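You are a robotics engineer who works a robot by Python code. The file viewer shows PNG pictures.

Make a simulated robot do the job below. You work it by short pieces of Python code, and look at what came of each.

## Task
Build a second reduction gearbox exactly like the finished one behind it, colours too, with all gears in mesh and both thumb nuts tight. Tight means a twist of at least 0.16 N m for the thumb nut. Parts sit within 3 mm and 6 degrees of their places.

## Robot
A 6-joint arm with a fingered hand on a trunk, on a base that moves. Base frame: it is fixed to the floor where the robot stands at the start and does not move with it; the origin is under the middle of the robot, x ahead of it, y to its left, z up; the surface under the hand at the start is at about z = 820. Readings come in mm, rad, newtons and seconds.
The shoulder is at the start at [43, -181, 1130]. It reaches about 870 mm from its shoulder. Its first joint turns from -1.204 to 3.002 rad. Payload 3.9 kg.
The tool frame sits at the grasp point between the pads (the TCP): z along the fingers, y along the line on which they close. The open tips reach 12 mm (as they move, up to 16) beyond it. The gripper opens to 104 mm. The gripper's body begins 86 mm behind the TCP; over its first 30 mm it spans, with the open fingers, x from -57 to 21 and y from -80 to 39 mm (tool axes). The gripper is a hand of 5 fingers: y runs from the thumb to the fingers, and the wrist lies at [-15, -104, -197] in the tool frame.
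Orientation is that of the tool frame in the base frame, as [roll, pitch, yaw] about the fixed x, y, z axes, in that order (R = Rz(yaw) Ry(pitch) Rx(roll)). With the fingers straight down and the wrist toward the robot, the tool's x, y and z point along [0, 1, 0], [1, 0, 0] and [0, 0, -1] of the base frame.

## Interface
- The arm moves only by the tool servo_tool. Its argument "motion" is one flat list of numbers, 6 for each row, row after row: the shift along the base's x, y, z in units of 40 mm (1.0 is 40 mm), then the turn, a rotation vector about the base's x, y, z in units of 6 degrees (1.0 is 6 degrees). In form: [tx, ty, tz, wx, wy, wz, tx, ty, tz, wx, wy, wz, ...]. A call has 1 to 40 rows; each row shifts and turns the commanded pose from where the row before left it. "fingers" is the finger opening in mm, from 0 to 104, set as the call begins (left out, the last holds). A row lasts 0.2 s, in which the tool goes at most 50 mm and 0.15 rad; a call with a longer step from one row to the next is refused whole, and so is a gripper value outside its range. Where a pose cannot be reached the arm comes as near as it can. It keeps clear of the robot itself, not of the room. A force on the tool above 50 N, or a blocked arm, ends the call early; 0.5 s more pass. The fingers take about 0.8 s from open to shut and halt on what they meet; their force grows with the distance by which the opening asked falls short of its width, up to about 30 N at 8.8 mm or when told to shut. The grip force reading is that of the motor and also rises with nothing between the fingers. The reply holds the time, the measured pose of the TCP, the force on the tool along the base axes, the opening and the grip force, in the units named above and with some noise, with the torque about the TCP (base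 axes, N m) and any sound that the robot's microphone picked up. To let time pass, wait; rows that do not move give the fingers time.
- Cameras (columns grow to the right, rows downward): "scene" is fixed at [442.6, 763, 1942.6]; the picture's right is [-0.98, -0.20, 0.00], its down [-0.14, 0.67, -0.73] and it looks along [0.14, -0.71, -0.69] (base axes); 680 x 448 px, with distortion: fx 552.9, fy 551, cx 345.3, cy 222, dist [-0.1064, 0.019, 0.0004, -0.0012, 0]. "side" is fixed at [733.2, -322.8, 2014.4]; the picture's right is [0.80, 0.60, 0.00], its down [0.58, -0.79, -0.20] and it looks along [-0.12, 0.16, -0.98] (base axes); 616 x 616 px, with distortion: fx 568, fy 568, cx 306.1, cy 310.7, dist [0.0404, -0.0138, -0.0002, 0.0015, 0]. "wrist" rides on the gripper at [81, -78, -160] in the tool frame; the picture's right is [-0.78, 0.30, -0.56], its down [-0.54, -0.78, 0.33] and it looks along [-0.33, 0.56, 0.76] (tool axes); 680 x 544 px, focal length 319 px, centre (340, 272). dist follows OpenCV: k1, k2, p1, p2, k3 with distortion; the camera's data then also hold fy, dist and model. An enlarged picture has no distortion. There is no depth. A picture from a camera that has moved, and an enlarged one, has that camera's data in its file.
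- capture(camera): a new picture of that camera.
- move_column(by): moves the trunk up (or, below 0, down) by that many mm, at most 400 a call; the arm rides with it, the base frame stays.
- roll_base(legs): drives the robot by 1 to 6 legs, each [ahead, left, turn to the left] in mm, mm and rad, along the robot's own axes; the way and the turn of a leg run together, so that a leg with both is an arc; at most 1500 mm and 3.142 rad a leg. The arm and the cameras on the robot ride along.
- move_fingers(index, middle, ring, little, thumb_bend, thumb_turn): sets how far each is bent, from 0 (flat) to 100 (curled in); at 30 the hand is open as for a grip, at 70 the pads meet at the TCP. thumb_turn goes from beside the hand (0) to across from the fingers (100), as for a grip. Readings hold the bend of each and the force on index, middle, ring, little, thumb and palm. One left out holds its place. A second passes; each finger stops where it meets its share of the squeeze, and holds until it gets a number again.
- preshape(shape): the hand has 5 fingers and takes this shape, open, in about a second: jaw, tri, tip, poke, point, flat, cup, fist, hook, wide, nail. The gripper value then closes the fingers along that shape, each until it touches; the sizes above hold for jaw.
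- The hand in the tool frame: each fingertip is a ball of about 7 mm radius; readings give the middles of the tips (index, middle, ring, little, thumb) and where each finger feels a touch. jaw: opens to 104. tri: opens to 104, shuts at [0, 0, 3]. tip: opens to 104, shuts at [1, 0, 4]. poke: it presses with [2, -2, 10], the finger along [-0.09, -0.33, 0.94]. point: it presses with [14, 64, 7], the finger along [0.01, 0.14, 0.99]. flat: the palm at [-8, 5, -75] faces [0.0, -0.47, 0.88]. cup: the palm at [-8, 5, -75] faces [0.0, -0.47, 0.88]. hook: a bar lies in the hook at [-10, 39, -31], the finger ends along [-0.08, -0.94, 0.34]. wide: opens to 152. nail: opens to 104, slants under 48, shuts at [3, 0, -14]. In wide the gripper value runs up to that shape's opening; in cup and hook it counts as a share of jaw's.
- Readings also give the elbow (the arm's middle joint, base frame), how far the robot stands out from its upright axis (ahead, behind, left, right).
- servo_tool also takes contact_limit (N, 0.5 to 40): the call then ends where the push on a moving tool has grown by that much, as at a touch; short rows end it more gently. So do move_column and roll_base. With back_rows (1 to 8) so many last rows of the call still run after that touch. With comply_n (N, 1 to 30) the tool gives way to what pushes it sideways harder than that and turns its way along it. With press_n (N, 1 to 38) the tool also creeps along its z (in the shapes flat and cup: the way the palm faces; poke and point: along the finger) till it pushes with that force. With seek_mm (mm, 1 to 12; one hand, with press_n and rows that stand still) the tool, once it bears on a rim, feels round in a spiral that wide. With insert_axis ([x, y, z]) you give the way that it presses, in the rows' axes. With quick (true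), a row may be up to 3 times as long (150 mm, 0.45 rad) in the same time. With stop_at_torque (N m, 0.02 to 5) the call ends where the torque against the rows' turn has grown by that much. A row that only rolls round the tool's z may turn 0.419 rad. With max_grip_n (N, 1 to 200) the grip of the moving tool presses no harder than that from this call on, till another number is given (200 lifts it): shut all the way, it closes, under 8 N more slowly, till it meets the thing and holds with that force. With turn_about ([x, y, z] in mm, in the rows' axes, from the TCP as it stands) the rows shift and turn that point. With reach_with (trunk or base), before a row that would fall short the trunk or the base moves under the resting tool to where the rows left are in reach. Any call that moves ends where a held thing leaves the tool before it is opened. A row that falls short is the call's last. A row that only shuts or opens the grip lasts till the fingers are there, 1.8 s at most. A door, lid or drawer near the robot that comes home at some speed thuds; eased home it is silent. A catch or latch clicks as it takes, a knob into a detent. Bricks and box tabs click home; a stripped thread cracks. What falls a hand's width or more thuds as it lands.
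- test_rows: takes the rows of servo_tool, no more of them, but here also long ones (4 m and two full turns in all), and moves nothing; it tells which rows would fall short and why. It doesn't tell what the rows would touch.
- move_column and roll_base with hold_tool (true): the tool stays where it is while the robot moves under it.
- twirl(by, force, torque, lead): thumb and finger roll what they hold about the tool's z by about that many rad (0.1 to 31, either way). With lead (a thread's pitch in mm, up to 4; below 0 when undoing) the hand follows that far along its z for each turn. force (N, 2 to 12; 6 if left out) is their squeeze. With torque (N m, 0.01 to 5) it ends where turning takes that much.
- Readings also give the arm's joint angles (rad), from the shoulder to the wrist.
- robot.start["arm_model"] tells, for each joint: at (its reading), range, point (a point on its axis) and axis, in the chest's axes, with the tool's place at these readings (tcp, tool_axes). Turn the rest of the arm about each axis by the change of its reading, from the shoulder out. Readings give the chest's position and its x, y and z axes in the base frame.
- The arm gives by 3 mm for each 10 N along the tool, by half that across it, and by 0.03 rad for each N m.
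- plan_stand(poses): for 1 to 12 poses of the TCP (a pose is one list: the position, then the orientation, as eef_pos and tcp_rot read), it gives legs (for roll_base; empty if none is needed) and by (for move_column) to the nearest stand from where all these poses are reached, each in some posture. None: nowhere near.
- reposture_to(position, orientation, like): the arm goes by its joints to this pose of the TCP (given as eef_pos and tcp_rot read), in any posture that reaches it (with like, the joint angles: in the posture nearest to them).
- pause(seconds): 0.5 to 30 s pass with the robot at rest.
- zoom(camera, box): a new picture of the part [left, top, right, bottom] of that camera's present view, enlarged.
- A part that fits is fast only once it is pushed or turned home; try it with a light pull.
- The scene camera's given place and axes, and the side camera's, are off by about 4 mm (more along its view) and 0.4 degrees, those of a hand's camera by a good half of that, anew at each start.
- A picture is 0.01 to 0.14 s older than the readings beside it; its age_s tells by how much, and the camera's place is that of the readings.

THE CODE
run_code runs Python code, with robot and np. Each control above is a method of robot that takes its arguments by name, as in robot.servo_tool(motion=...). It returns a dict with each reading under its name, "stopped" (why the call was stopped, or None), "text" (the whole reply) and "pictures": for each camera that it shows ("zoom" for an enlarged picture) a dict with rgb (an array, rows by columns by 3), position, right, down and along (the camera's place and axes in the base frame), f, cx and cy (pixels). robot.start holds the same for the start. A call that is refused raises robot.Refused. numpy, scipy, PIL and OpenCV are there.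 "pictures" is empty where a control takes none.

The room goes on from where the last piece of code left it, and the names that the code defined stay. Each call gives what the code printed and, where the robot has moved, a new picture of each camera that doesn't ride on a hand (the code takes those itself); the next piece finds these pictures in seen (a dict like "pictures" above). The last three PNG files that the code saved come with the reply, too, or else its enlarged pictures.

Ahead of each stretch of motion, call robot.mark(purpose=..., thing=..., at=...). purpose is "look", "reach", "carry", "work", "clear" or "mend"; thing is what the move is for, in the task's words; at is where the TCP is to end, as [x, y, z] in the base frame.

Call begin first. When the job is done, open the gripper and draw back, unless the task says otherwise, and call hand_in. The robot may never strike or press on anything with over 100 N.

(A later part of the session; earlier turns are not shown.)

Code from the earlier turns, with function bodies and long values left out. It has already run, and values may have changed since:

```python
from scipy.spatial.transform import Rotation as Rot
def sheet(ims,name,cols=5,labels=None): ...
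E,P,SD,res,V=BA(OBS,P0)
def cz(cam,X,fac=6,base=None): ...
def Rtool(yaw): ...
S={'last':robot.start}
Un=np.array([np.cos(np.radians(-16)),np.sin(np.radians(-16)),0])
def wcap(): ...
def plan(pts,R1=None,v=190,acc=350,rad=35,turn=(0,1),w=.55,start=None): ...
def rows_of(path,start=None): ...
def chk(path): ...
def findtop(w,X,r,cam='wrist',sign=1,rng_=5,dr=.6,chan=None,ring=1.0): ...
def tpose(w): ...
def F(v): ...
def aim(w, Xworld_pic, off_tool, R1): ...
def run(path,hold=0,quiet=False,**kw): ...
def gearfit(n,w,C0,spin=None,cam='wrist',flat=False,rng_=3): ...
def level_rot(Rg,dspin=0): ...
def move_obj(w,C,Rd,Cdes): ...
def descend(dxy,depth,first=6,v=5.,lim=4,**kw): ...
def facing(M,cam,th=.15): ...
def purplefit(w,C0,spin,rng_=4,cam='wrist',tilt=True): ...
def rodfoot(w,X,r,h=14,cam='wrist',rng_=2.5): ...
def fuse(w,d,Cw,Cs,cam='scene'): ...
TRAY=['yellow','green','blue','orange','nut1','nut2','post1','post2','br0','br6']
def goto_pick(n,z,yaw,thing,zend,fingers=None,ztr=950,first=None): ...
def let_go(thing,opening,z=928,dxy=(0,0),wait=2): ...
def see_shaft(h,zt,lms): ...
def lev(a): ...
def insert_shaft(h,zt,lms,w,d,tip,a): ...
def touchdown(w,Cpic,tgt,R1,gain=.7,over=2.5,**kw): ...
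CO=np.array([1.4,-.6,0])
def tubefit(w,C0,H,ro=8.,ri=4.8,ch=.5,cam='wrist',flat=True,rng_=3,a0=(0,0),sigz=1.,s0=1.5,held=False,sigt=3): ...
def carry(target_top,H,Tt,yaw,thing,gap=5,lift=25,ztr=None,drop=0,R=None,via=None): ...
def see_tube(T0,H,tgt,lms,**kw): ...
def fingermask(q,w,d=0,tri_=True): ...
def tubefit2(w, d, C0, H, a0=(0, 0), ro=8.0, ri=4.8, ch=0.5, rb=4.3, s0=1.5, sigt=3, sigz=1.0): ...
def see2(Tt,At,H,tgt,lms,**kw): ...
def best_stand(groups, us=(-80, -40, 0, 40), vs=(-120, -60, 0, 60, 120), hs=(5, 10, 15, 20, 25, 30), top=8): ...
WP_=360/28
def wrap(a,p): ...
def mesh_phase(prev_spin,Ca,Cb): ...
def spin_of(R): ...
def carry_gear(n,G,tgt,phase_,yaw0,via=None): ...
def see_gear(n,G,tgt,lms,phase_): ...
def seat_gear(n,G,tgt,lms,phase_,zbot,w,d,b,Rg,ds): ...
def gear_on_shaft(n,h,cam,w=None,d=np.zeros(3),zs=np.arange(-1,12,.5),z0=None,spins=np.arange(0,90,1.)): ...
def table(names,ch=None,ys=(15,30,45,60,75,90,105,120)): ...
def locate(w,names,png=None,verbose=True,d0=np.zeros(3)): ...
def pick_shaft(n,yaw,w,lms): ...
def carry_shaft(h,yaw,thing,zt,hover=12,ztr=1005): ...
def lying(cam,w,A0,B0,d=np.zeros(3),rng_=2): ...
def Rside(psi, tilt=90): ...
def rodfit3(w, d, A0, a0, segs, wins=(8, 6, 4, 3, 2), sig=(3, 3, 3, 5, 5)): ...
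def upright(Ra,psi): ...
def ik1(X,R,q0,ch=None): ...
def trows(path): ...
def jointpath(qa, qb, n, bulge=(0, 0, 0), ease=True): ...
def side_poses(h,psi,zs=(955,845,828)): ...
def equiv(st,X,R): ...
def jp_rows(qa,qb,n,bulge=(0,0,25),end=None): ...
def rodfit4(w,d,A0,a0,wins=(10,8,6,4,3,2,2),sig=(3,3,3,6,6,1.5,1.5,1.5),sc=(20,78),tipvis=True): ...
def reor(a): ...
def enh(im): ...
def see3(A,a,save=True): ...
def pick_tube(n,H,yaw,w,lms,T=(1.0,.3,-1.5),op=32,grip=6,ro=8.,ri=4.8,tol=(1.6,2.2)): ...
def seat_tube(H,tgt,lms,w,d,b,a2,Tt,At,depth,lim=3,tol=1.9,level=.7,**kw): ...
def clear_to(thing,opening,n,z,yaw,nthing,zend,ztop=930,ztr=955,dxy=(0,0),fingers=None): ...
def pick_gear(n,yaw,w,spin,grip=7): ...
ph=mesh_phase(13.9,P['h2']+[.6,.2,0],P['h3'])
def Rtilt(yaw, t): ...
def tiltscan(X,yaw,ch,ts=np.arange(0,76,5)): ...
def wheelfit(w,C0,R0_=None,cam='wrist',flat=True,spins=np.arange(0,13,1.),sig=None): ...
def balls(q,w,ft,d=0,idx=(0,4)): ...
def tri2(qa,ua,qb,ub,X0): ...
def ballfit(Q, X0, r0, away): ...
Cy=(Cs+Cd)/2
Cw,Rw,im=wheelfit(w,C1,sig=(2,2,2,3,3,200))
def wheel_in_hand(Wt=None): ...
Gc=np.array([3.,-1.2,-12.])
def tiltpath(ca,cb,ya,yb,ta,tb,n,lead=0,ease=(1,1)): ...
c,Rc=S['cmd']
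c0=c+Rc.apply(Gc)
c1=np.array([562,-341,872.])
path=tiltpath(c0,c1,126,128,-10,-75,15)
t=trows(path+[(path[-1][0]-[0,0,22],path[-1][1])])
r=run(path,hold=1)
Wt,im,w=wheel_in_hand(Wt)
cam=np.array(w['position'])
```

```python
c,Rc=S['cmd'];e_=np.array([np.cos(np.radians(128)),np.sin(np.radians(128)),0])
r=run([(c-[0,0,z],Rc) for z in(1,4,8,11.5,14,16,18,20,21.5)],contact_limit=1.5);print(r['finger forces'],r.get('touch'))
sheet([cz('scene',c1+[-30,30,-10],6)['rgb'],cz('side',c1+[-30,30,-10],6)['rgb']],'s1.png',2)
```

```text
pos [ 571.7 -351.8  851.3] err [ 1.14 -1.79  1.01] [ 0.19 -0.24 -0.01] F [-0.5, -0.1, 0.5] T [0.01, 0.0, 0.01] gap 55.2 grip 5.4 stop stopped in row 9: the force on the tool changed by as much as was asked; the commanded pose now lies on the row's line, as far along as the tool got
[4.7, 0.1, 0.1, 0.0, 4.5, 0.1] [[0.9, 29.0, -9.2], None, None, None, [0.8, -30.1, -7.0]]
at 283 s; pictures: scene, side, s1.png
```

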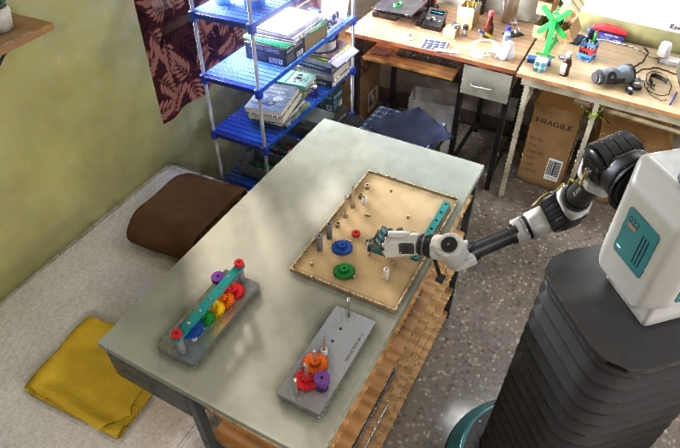

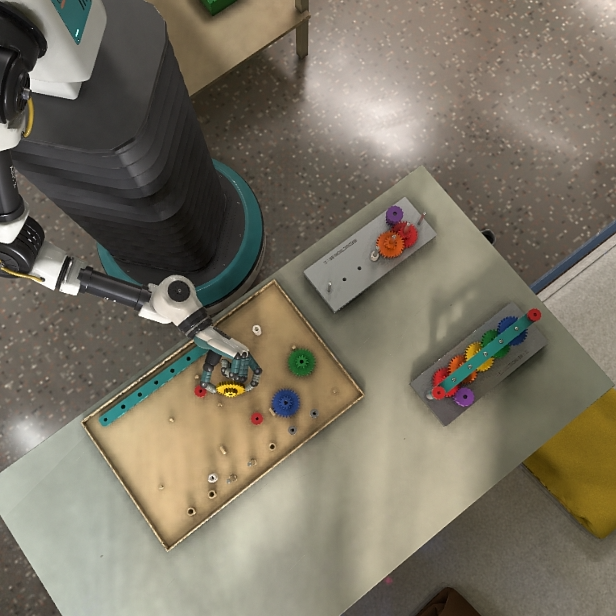

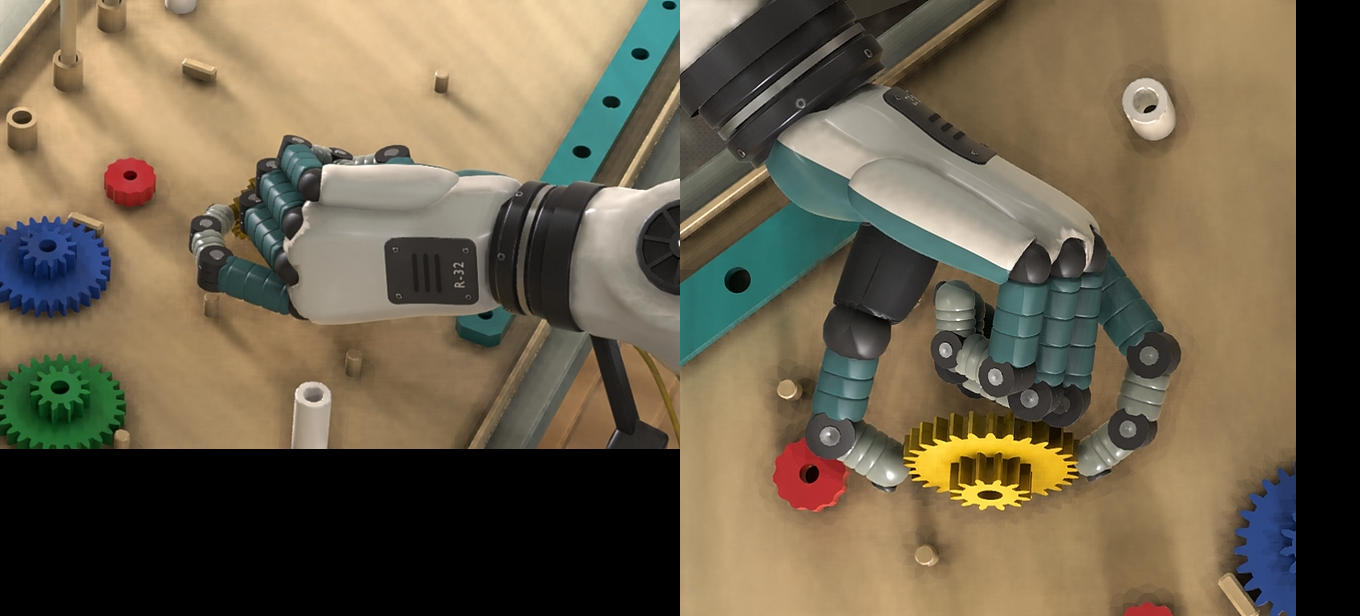

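```python
c,Rc=S['cmd']
path=[(c+e_*a_+[0,0,z],Rc) for a_,z in((1.5,0),(4,0),(8,0),(14,0),(21,1),(28,4),(34,11),(37,22),(38,32),(38,38))]
robot.mark(purpose='mend',thing='yellow gear',at=F(path[-1][0]))
r=run(path,fingers=68,hold=1);print(r['finger forces'],r.get('touch'))
sheet([cz('scene',c1+[-10,20,-30],6)['rgb'],cz('side',c1+[-10,20,-30],6)['rgb']],'s1.png',2)
```

```text
pos [ 547.  -321.3  887.4] err [-1.3   0.56 -1.9 ] [ 0.19 -0.24 -0.01] F [0.1, -0.3, 0.5] T [-0.02, -0.02, 0.04] gap 66.9 grip 0.0 stop None
[0.0, 0.1, 0.0, 0.1, 0.1, 0.1] None
at 286 s; pictures: scene, side, s1.png
```

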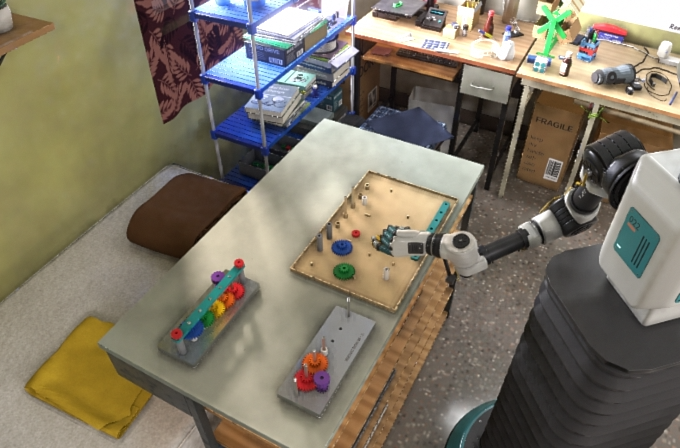

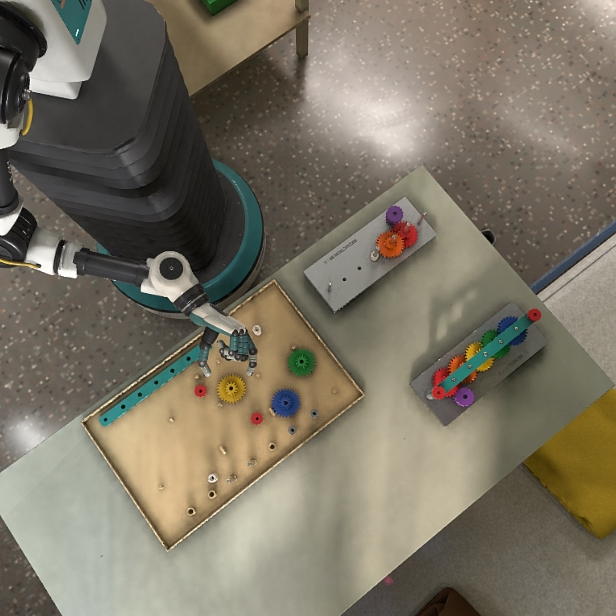

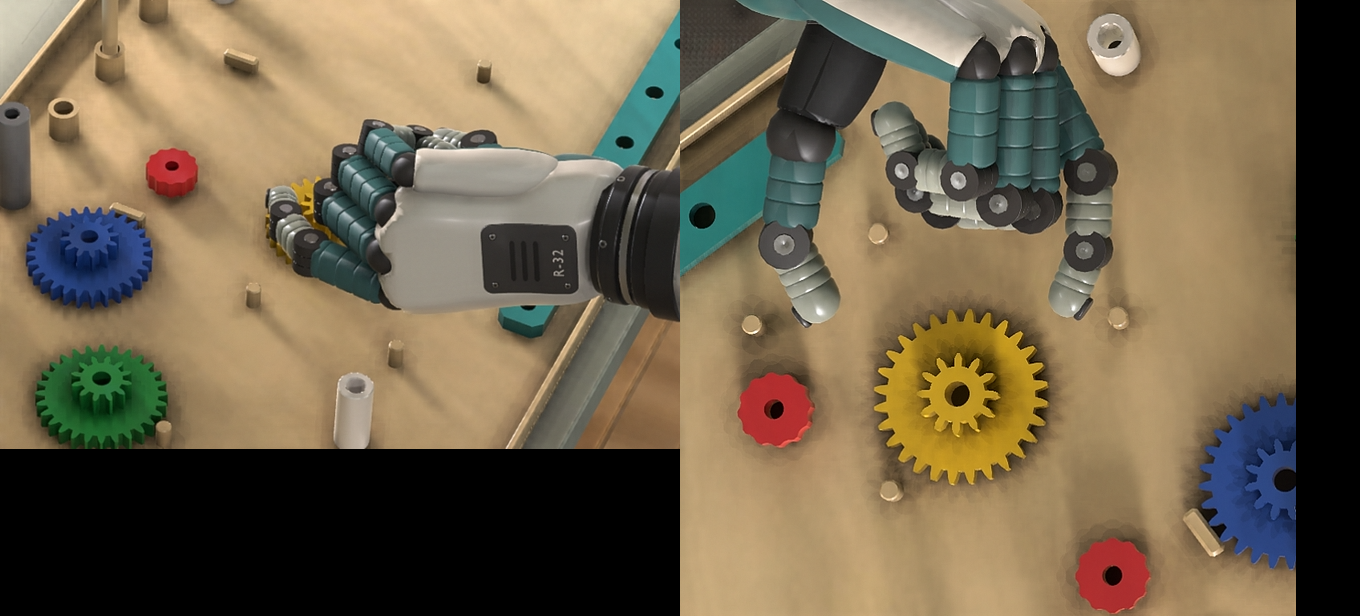

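```python
C_,Rg,im=gearfit('yellow',None,np.array([568,-342,843.]),cam='side',flat=True,rng_=8);P['yellow']=np.r_[C_[:2],843.05];sy=spin_of(Rg)
table(['yellow']);yaw=60+wrap(sy+15-60,30);print(yaw)
c,Rc=S['cmd'];g=np.r_[P['yellow'][:2],868]+[-1,0,0]
n=17;path=[]
for k in range(1,n+1):
    t=k/n;s=t-np.sin(2*np.pi*t)/(2*np.pi)*.8;path.append((c+(g-c)*s+[0,0,14*np.sin(np.pi*s)],Rtilt(128+(yaw-128)*s,-75*(1-s)-1e-6)))
assert chk(path);M_=np.array(rows_of(path)).reshape(-1,6);print(np.radians(np.linalg.norm(M_[:,3:],axis=1).max()*6));t=trows(path) ;print(t[:40])
```

```text
yellow centre [ 564.71 -344.16  843.01] tilt [0.46 0.01] spin 6.2 fit 0.48
        (15, 30, 45, 60, 75, 90, 105, 120)
yellow  [ 0.02  0.16  0.18  0.09 -0.1  -0.1  -0.1  -0.1 ]
51.19582435182279
err 0.000 sm 0.25 mg 0.52 dq 0.18 elz 991 q [-0.11  0.7   1.76  0.08 -1.4   1.29]
0.19779939908366354
every row is in reach
fingertips at the
at 286 s; pictures: scene, side, 1083_zoom.png, 1084_zoom.png
```

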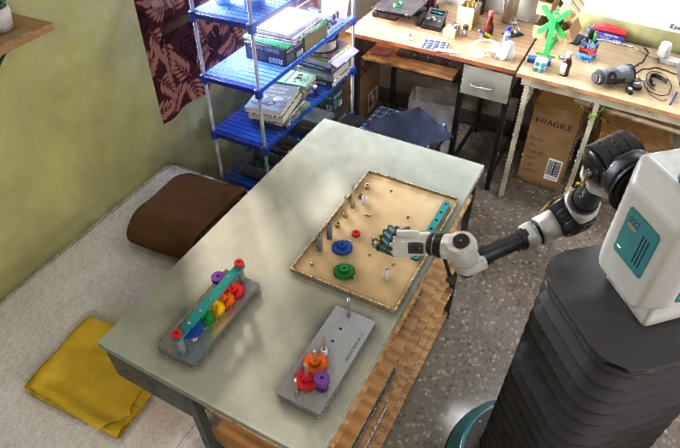

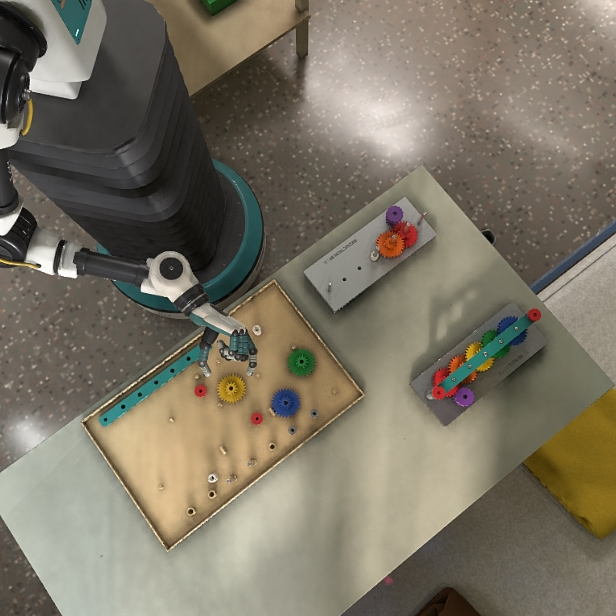

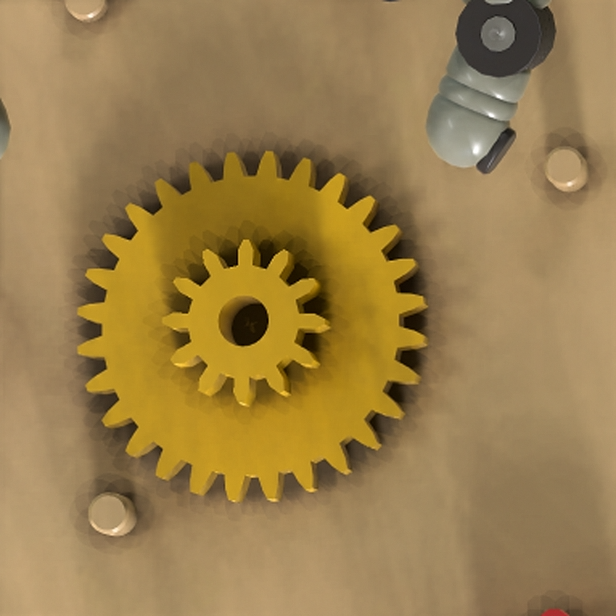

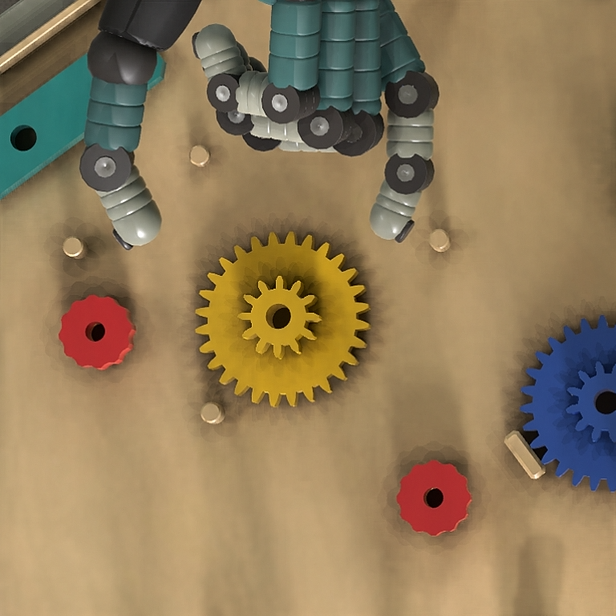

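```python
n=24;path=[];g=np.r_[P['yellow'][:2],858]+[-1,0,0]
for k in range(1,n+1):
    t=k/n;s=t-np.sin(2*np.pi*t)/(2*np.pi)*.8;path.append((c+(g-c)*s+[0,0,16*np.sin(np.pi*s)],Rtilt(128+(yaw-128)*s,-75*(1-s)-1e-6)))
assert chk(path)
robot.mark(purpose='reach',thing='yellow gear',at=F(np.r_[P['yellow'][:2],829]))
r=run(path,fingers=37,hold=1);print(r['fingertips'])
w=wcap();d=locate(w,TRAY,verbose=False);C_,Rg,im=gearfit('yellow',w,P['yellow']+d,flat=True,spin=sy,rng_=4);pt,Rt=tpose(w);print(Rt.inv().apply(C_-pt),d)
sheet([im,cz('scene',P['yellow']+[0,0,15],11)['rgb']],'s1.png',2)
```

```text
err 0.000 sm 0.25 mg 0.53 dq 0.12 elz 991 q [-0.1   0.67  1.73  0.06 -1.38  1.28]
pos [ 563.1 -342.7  857.5] err [-0.61  1.46 -0.5 ] [-0.03  0.51 -0.43] F [0.2, -0.4, 0.6] T [-0.01, 0.0, 0.01] gap 37.0 grip 0.2 stop None
[[2.5, 26.0, -13.9], [-9.4, -3.6, -47.5], [-24.6, -6.2, -54.5], [-36.1, -9.3, -62.2], [1.4, -25.6, -14.8]]
yellow centre [ 564.35 -342.67  843.79] tilt [-0.03  0.32] spin 6.13 fit 0.49
[ 0.92  1.05 14.3 ] [-0.22  1.19  0.34]
at 291 s; pictures: scene, side, s1.png
```

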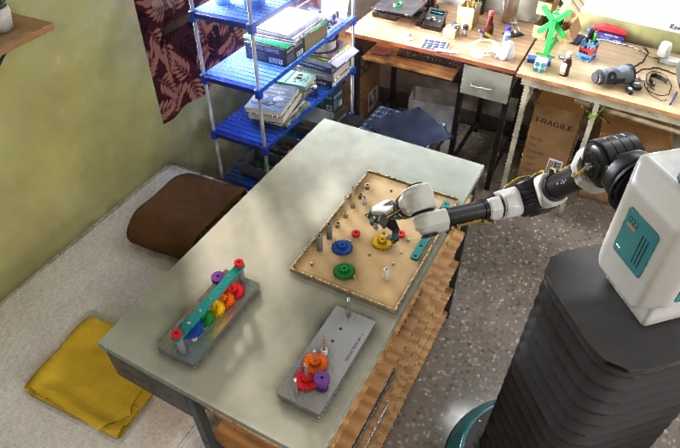

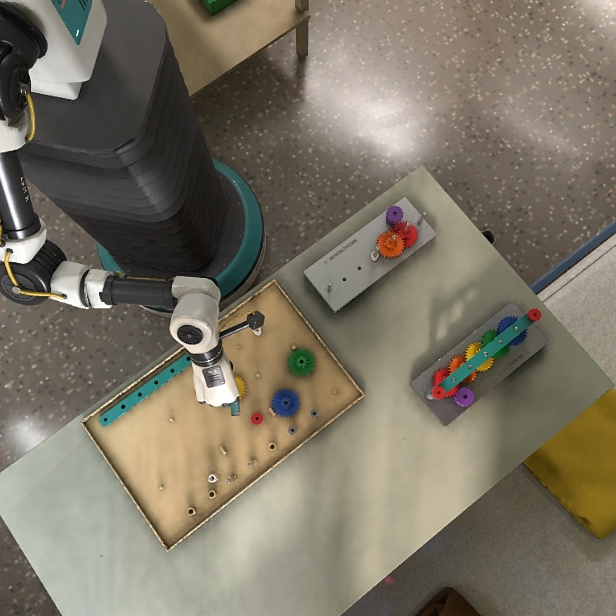

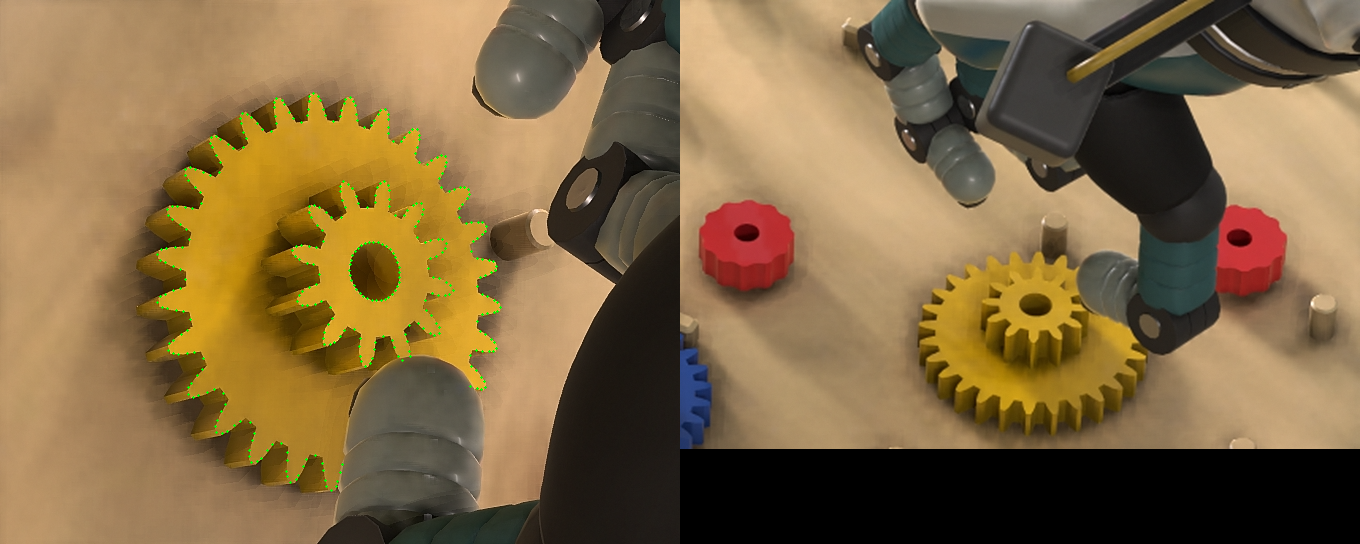

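```python
GT=np.array([3.3,-.6,-16.])
def pick_gear(n,yaw,w,spin,grip=6,C_=None):
    if C_ is None:
        d=locate(w,TRAY,verbose=False);C_,Rg,im=gearfit(n,w,P[n]+d,flat=True,spin=spin,rng_=4);spin=spin_of(Rg)
    R1=Rtool(yaw);g=aim(w,C_,GT,R1);c=S['cmd'][0];dep=c[2]-g[2]+4
    zs=np.linspace(0,dep,int(dep/5)+2)[1:];path=[(np.r_[c[:2]+(g-c)[:2]*min(1,z/15),c[2]-z],R1) for z in zs]
    r=run(path,contact_limit=1.5);print(r['finger forces'],r.get('touch'))
    w=wcap();pt,Rt=tpose(w);C_,Rg,im=gearfit(n,w,C_,spin=spin,rng_=4);t=Rt.inv().apply(C_-pt);print('top in tool',t)
    if not(abs(t[0]-GT[0])<2.2 and abs(t[1]-GT[1])<3 and abs(t[2]-GT[2])<3):return None,im
    r=run([],hold=4,fingers=0,max_grip_n=grip,press_n=2);print(r['finger forces'],r['touch'],r['fingertips'])
    w=wcap();pt,Rt=tpose(w);C2,Rg,im=gearfit(n,w,C_,spin=spin_of(Rg),rng_=4);t=Rt.inv().apply(C2-pt);print('held',t);return (t,Rt.inv()*Rg),im
G,im=pick_gear('yellow',yaw,w,sy,C_=C_)
sheet([im,cz('scene',P['yellow']+[0,0,5],13)['rgb']],'s1.png',2)
```

```text
pos [ 563.  -343.8  824.7] err [-0.41  3.28  1.01] [-0.1   0.42 -0.43] F [0.2, 0.3, -0.4] T [0.02, 0.01, 0.0] gap 36.7 grip 0.1 stop stopped in row 7: the force on the tool changed by as much as was asked; the commanded pose now lies on the row's line, as far along as the tool got
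[0.4, 0.1, 0.0, 0.0, 0.0, 0.0] [[4.7, 22.6, -6.2], None, None, None, None]
yellow centre [ 563.66 -343.27  843.17] tilt [-0.12  0.36] spin 6.06 fit 0.51
top in tool [  2.64  -0.65 -17.93]
pos [ 562.9 -344.   824.2] err [-0.1 -0.2 -0.5] [-0.24  0.07 -0.32] F [0.05, 0.25, 2.19] T [0.0, -0.05, -0.01] gap 22.0 grip 5.7 stop None
[8.2, 0.0, 0.0, 0.0, 7.4, 0.1] [[2.1, 12.8, -9.8], None, None, None, [2.9, -13.4, -13.1]] [[3.4, 17.6, -13.6], [-8.8, -2.3, -58.3], [-25.2, -6.0, -64.3], [-36.9, -6.0, -69.4], [2.9, -19.9, -15.2]]
yellow centre [ 563.99 -341.69  844.56] tilt [-0.14  0.49] spin 4.46 fit 0.5
held [  4.14  -1.63 -18.24]
at 295 s; pictures: scene, side, s1.png
```

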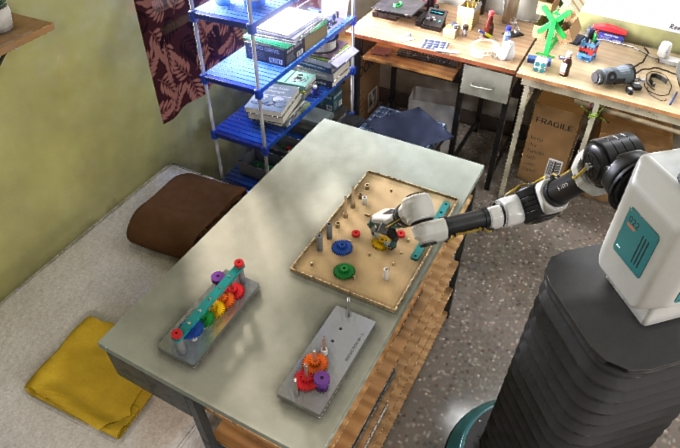

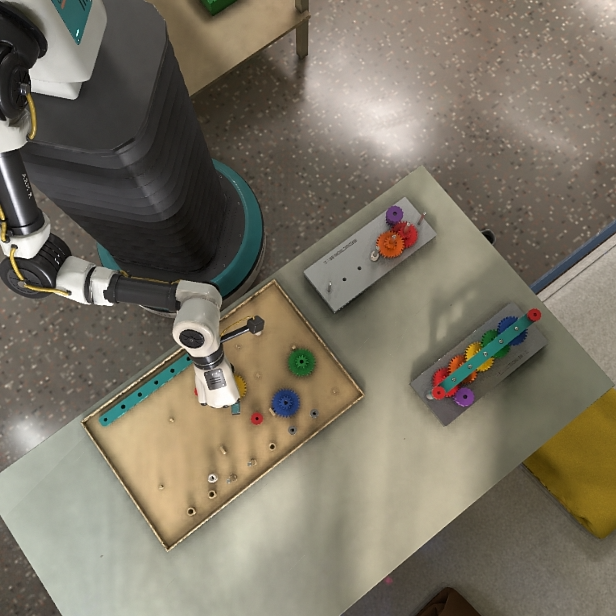

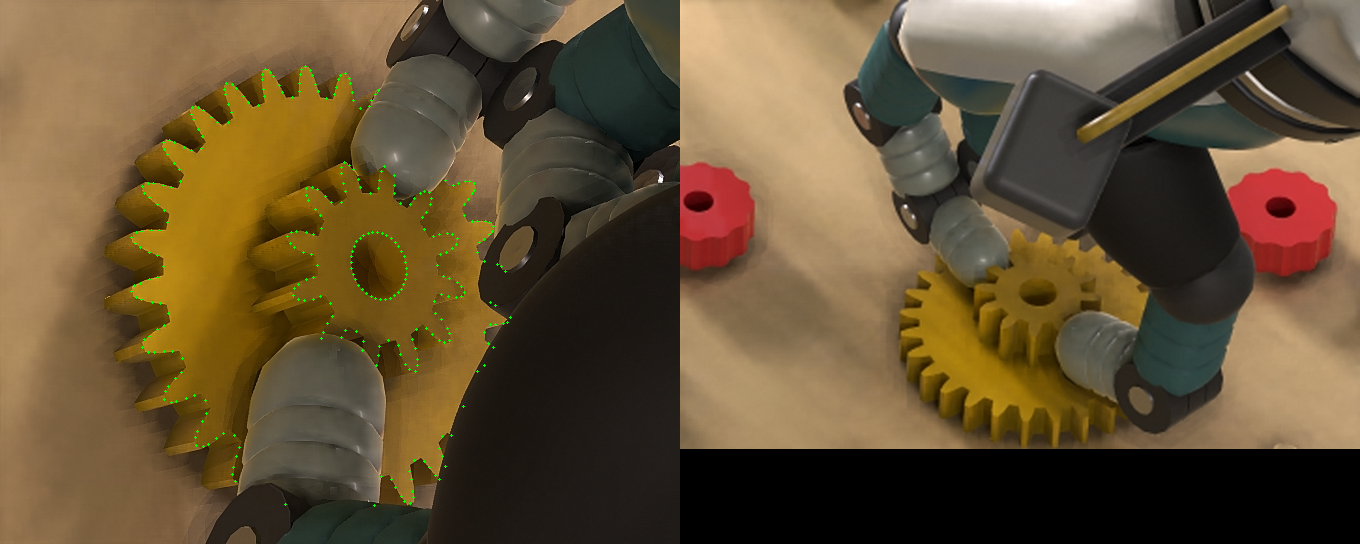

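```python
def gear_in_hand(n,G):
    w=wcap();pt,Rt=tpose(w);C2,Rg,im=gearfit(n,w,pt+Rt.apply(G[0]),spin=spin_of(Rt*G[1]),rng_=3);G=(Rt.inv().apply(C2-pt),Rt.inv()*Rg);print('in tool',G[0],G[1].apply([0,0,100.]));return G,im
c,Rc=S['cmd'];robot.mark(purpose='carry',thing='yellow gear',at=F(np.r_[P['h3'][:2],862]))
r=run(plan([c+[0,0,12]],v=35,acc=100),hold=2);print(r['finger forces'],r.get('touch'),r['fingertips'])
G,im=gear_in_hand('yellow',G);sheet([im,cz('scene',P['yellow']+[0,0,12],13)['rgb']],'s1.png',2)
```

```text
pos [ 562.1 -345.8  837.3] err [-0.8 -1.8  1.1] [-0.16  0.17 -0.32] F [0.21, 0.1, -0.6] T [0.01, 0.04, -0.01] gap 21.7 grip 5.8 stop None
[5.6, 0.0, 0.0, 0.1, 6.2, 0.1] [[1.4, 13.1, -11.2], None, None, None, [3.4, -14.3, -12.6]] [[1.9, 17.5, -15.0], [-9.3, -2.0, -59.0], [-25.3, -4.7, -65.8], [-36.9, -4.6, -69.8], [3.9, -19.6, -14.9]]
yellow centre [ 564.64 -340.6   854.68] tilt [2.94 2.06] spin 4.27 fit 0.51
in tool [  4.55  -1.32 -18.07] [  5.64   1.46 -99.83]
at 297 s; pictures: scene, side, s1.png
```

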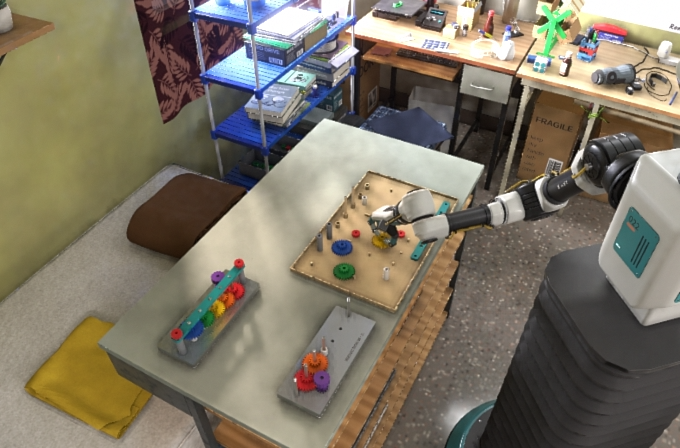

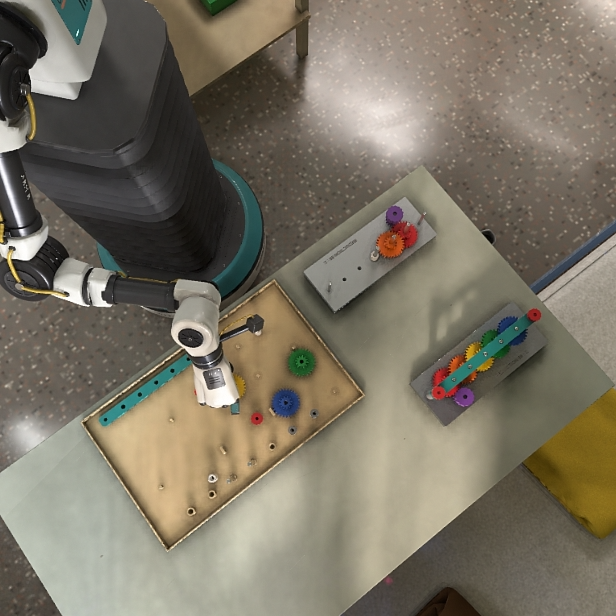

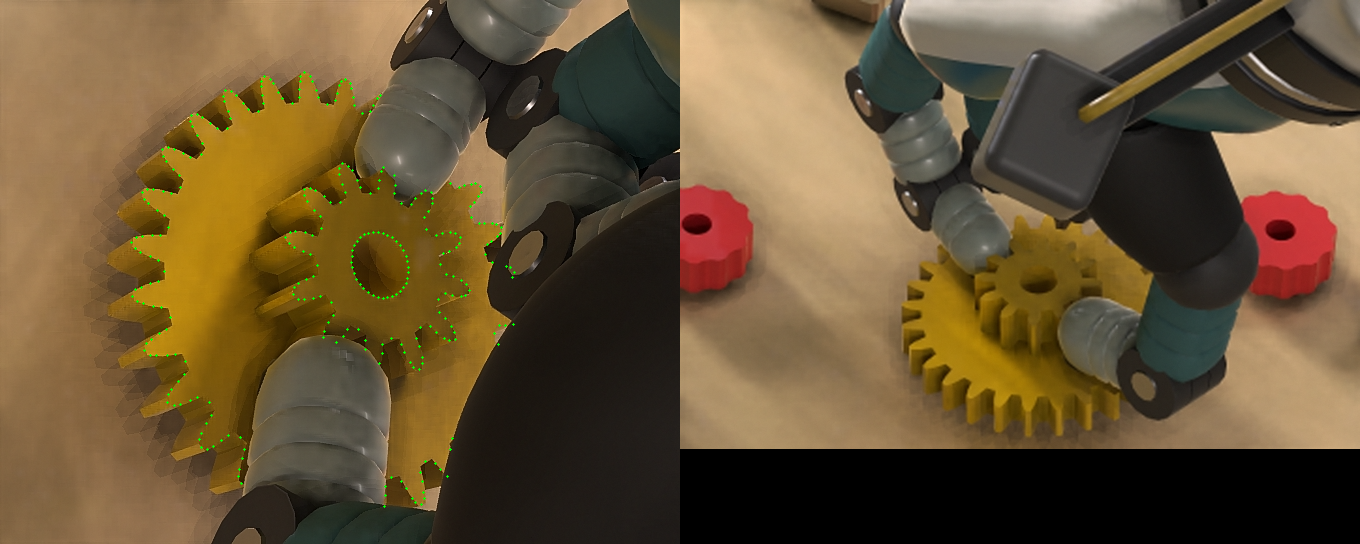

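```python
def carry_gear(n,G,tgt,phase_,yaw0,ztr=938,v=150,lift=18):
    c,Rc=S['cmd'];Rp=Rtool(yaw0);Rp=lev((Rp*G[1]).apply([0,0,1.]))*Rp;Rp=Rot.from_euler('z',wrap(phase_-spin_of(Rp*G[1]),WP_),degrees=True)*Rp
    g=tgt+[0,0,18+6]-Rp.apply(G[0])+S['off'];u=(g-c)*[1,1,0];u/=np.linalg.norm(u)
    path=plan([c+[0,0,lift],np.r_[(c+u*70)[:2],ztr],np.r_[g[:2],ztr],g],Rp,v=v,acc=250,rad=[lift,50,ztr-g[2]],turn=(.12,.88));assert chk(path)
    r=run(path,hold=1);print(r['finger forces'],r.get('touch'));return r
S['off']=np.array([-1.8,1.9,.5])
r=carry_gear('yellow',G,P['t3'],ph,88)
LM=['t1','t2','pk','studA','studB','h4','h5']
w,d,b,Rg,ds,G,ims=see_gear('yellow',G,P['t3'],LM,ph);sheet(ims,'s1.png',2);print(G[0],G[1].apply([0,0,100.]))
```

```text
err 0.000 sm 0.29 mg 0.21 dq 0.10 elz 993 q [ 0.58 -0.19  1.26 -0.47 -1.25  0.58]
pos [640.   55.3 914.5] err [ 1.75 -1.2   1.28] [-0.01  0.23 -0.23] F [-1.1, -0.5, -0.5] T [0.02, 0.0, 0.01] gap 20.9 grip 5.9 stop None
[6.0, 0.0, 0.1, 0.0, 6.2, 0.1] [[0.6, 12.9, -9.3], None, None, None, [3.2, -14.2, -12.2]]
locate [-2.64  1.31  1.06] ['pk', 't1', 't2', 'studB'] res [-0.05 -0.18 -0.    0.24 -0.02  0.34  0.19 -0.06]
yellow centre [638.24  58.29 931.71] tilt [0.74 2.83] spin 43.03 fit 0.5
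yellow centre [640.94  57.68 931.42] tilt [0.9 2.9] spin 43.07 fit 0.49
bottom - target: wrist [ 2.   -2.11  5.68] scene [ 2.   -1.43  6.44] spin to go -2.48 cmd-true [-3.96  2.86  0.26]
[  4.25  -1.29 -17.5 ] [ 10.6    2.29 -99.41]
at 301 s; pictures: scene, side, s1.png
```

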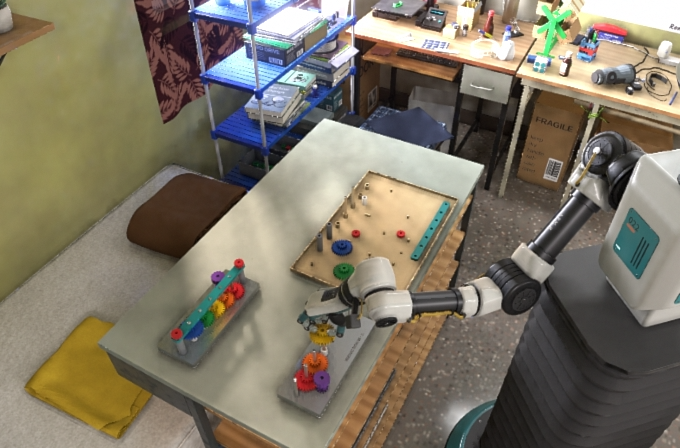

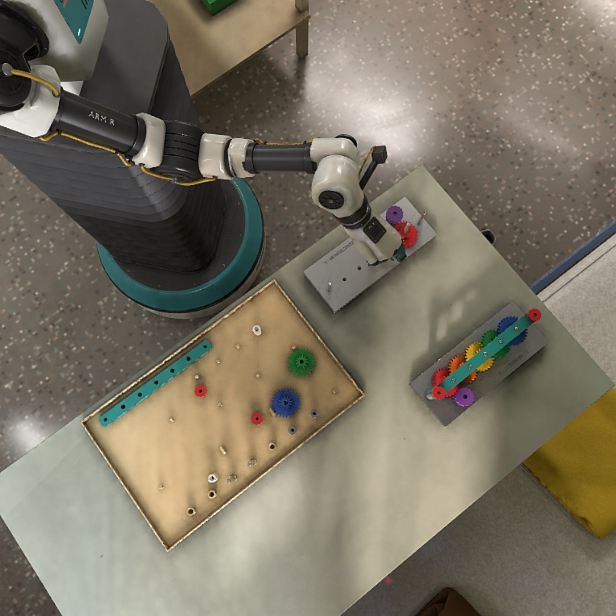

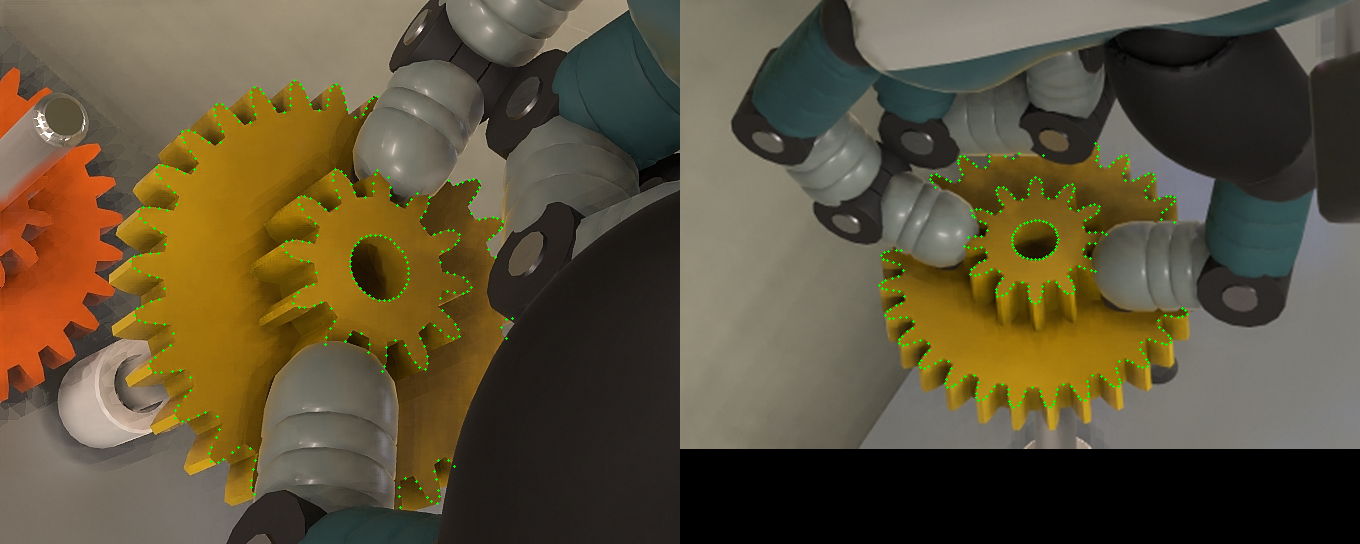

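```python
def seat_gear(n,G,tgt,lms,phase_,zbot,w,d,b,Rg,ds,lim=3,ok_ds=1.3):
    g,Rn=move_obj(w,b,level_rot(Rg,ds),tgt+d+[0,0,2.5]);path=plan([g],Rn,v=35,acc=120);assert chk(path);run(path,hold=1)
    w,d,b,Rg,ds,G,ims=see_gear(n,G,tgt,lms,phase_);e=b-d-tgt
    if np.hypot(*e[:2])>2.0 or abs(ds)>ok_ds:return (w,d,b,Rg,ds),G,ims,False
    r=descend(-e[:2]*.65,(b-d)[2]-zbot+2,lim=lim);print(r['finger forces'],r.get('touch'))
    w=wcap();pt,Rt=tpose(w);C_,Rg,im=gearfit(n,w,pt+Rt.apply(G[0]),spin=spin_of(Rt*G[1]));print('bottom over seat',(C_-d)[2]-18-zbot)
    return (w,d,b,Rg,ds),G,[im,cz('scene',C_-d,9)['rgb']],True
o,G,ims,ok=seat_gear('yellow',G,P['t3'],LM,ph,859.2,w,d,b,Rg,ds);print(ok);sheet(ims,'s1.png',2)
```

```text
err 0.000 sm 0.42 mg 0.21 dq 0.03 elz 1034 q [ 0.55 -0.19  1.29 -0.46 -1.22  0.64]
pos [637.4  56.7 908.9] err [ 1.26 -1.83 -1.04] [-0.19  0.1  -0.15] F [0.2, -0.3, 0.1] T [0.01, 0.02, 0.01] gap 20.9 grip 6.1 stop None
locate [-2.65 -0.1  -0.28] ['pk', 't1', 't2'] res [-0.1  -0.14  0.17  0.24  0.09  0.12]
yellow centre [635.52  57.86 925.92] tilt [ 0.35 -0.32] spin 38.17 fit 0.48
yellow centre [637.59  58.47 927.58] tilt [ 0.48 -0.22] spin 38.18 fit 0.5
bottom - target: wrist [-0.59 -0.15  1.2 ] scene [-1.21  0.34  2.58] spin to go 2.39 cmd-true [-3.32  3.64  1.52]
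False
at 302 s; pictures: scene, side, s1.png
```

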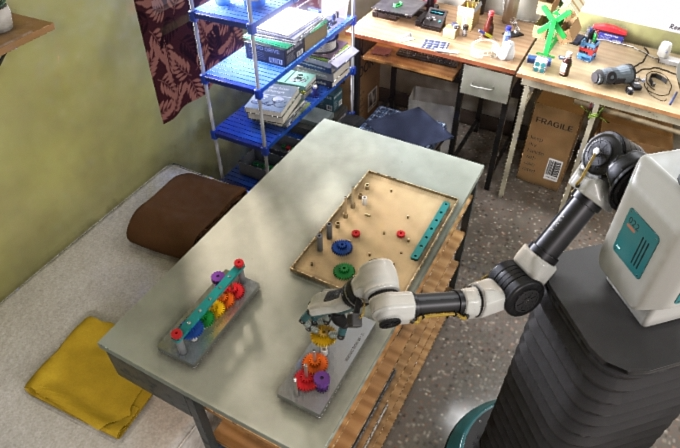

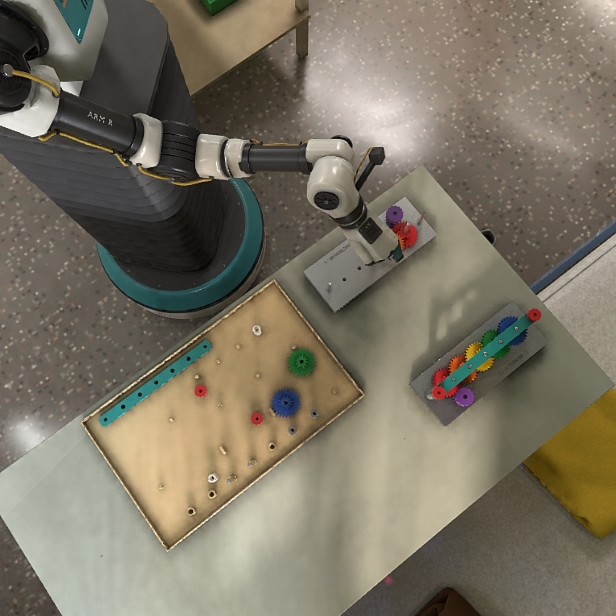

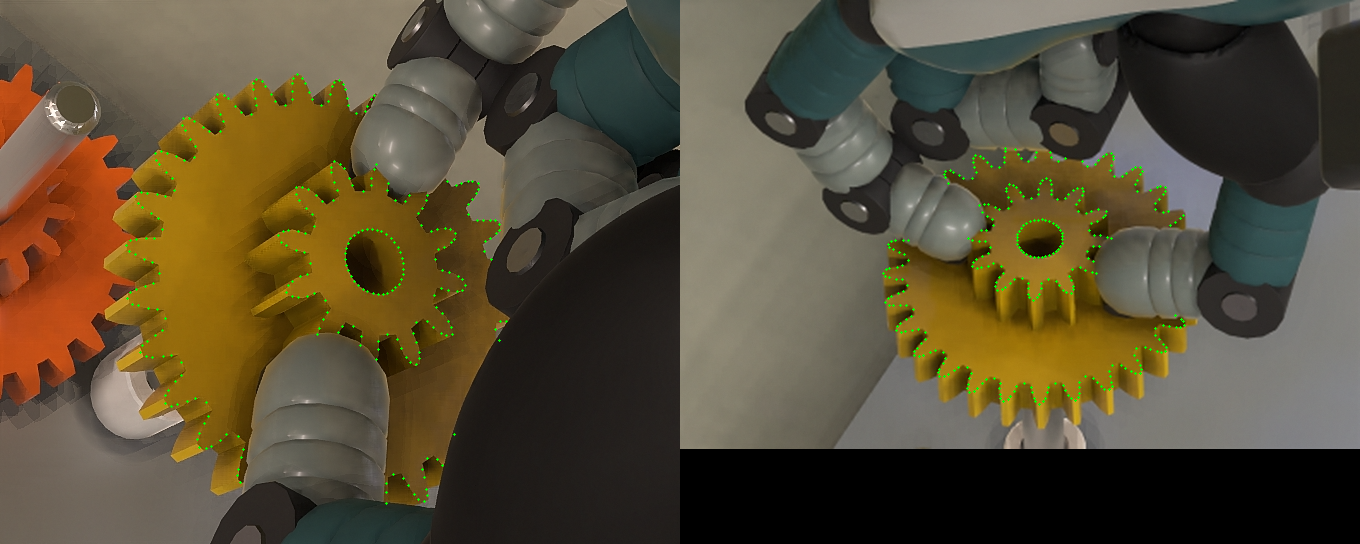

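```python
w,d,b,Rg,ds=o;e=b-d-P['t3'];e[:2]=[-.9,.1]
def down_turn(dxy,depth,dspin,pivot,lim=3):
    c,Rc=S['cmd'];zs=[.5,2,4,6];z=6
    while z<depth-6:z=min(z+5,depth-6);zs.append(z)
    zs=sorted(set([x for x in zs+[depth-3,depth-1,depth] if 0<x<=depth]));path=[]
    for z in zs:
        Rd=Rot.from_euler('z',dspin*np.clip((z-6)/max(depth-9,1),0,1) if depth>12 else dspin,degrees=True);pv=Rc.apply(pivot);path.append((c+np.r_[dxy,-z]+pv-Rd.apply(pv),Rd*Rc))
    return run(path,contact_limit=lim)
r=down_turn(-e[:2]*.65,(b-d)[2]+.7-871.5,1.2,G[0]);print(r['finger forces'],r.get('touch'))
def see_gear2(n,G,prev,hp,h,zprev,sp):
    w=wcap();pt,Rt=tpose(w);C_,Rg,im=gearfit(n,w,pt+Rt.apply(G[0]),spin=spin_of(Rt*G[1]));G=(Rt.inv().apply(C_-pt),Rt.inv()*Rg)
    C2,Rg2,im2=gearfit(n,None,np.r_[P[h][:2],C_[2]],cam='scene',spin=spin_of(Rg),rng_=2)
    Co,so,im3=gear_on_shaft(prev,hp,'scene',z0=zprev,zs=[0],spins=sp+np.arange(-8,8,.5));ph_=mesh_phase(so,P[hp],P[h]);ds=wrap(ph_-(spin_of(Rg)+spin_of(Rg2))/2,WP_)
    print('bottom z',C_[2]-18,'spin to go',ds);return G,ds,C_[2]-18,so,[im,im2,im3]
G,ds,zb,so,ims=see_gear2('yellow',G,'orange','h2','h3',868.2,13.9);sheet(ims,'s1.png',2)
```

```text
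pos [637.   57.2 872.6] err [ 0.21 -1.3   0.05] [-0.08  0.04 -0.33] F [0.0, -1.2, -0.3] T [0.04, 0.01, -0.03] gap 22.3 grip 3.3 stop None
[3.2, 0.0, 0.1, 0.0, 3.0, 0.0] [[1.0, 11.2, -11.0], None, None, None, [2.5, -14.2, -14.2]]
yellow centre [635.67  58.52 890.62] tilt [-1.81  0.68] spin 41.48 fit 0.5
yellow centre [637.02  59.23 891.94] tilt [-1.62  0.73] spin 41.45 fit 0.51
orange scene offset [0.31 1.15 0.94] tilt [-0.3  0.3] spin 13.82 fit 0.5
bottom z 872.6249871765151 spin to go 0.18615464573957574
at 305 s; pictures: scene, side, s1.png
```

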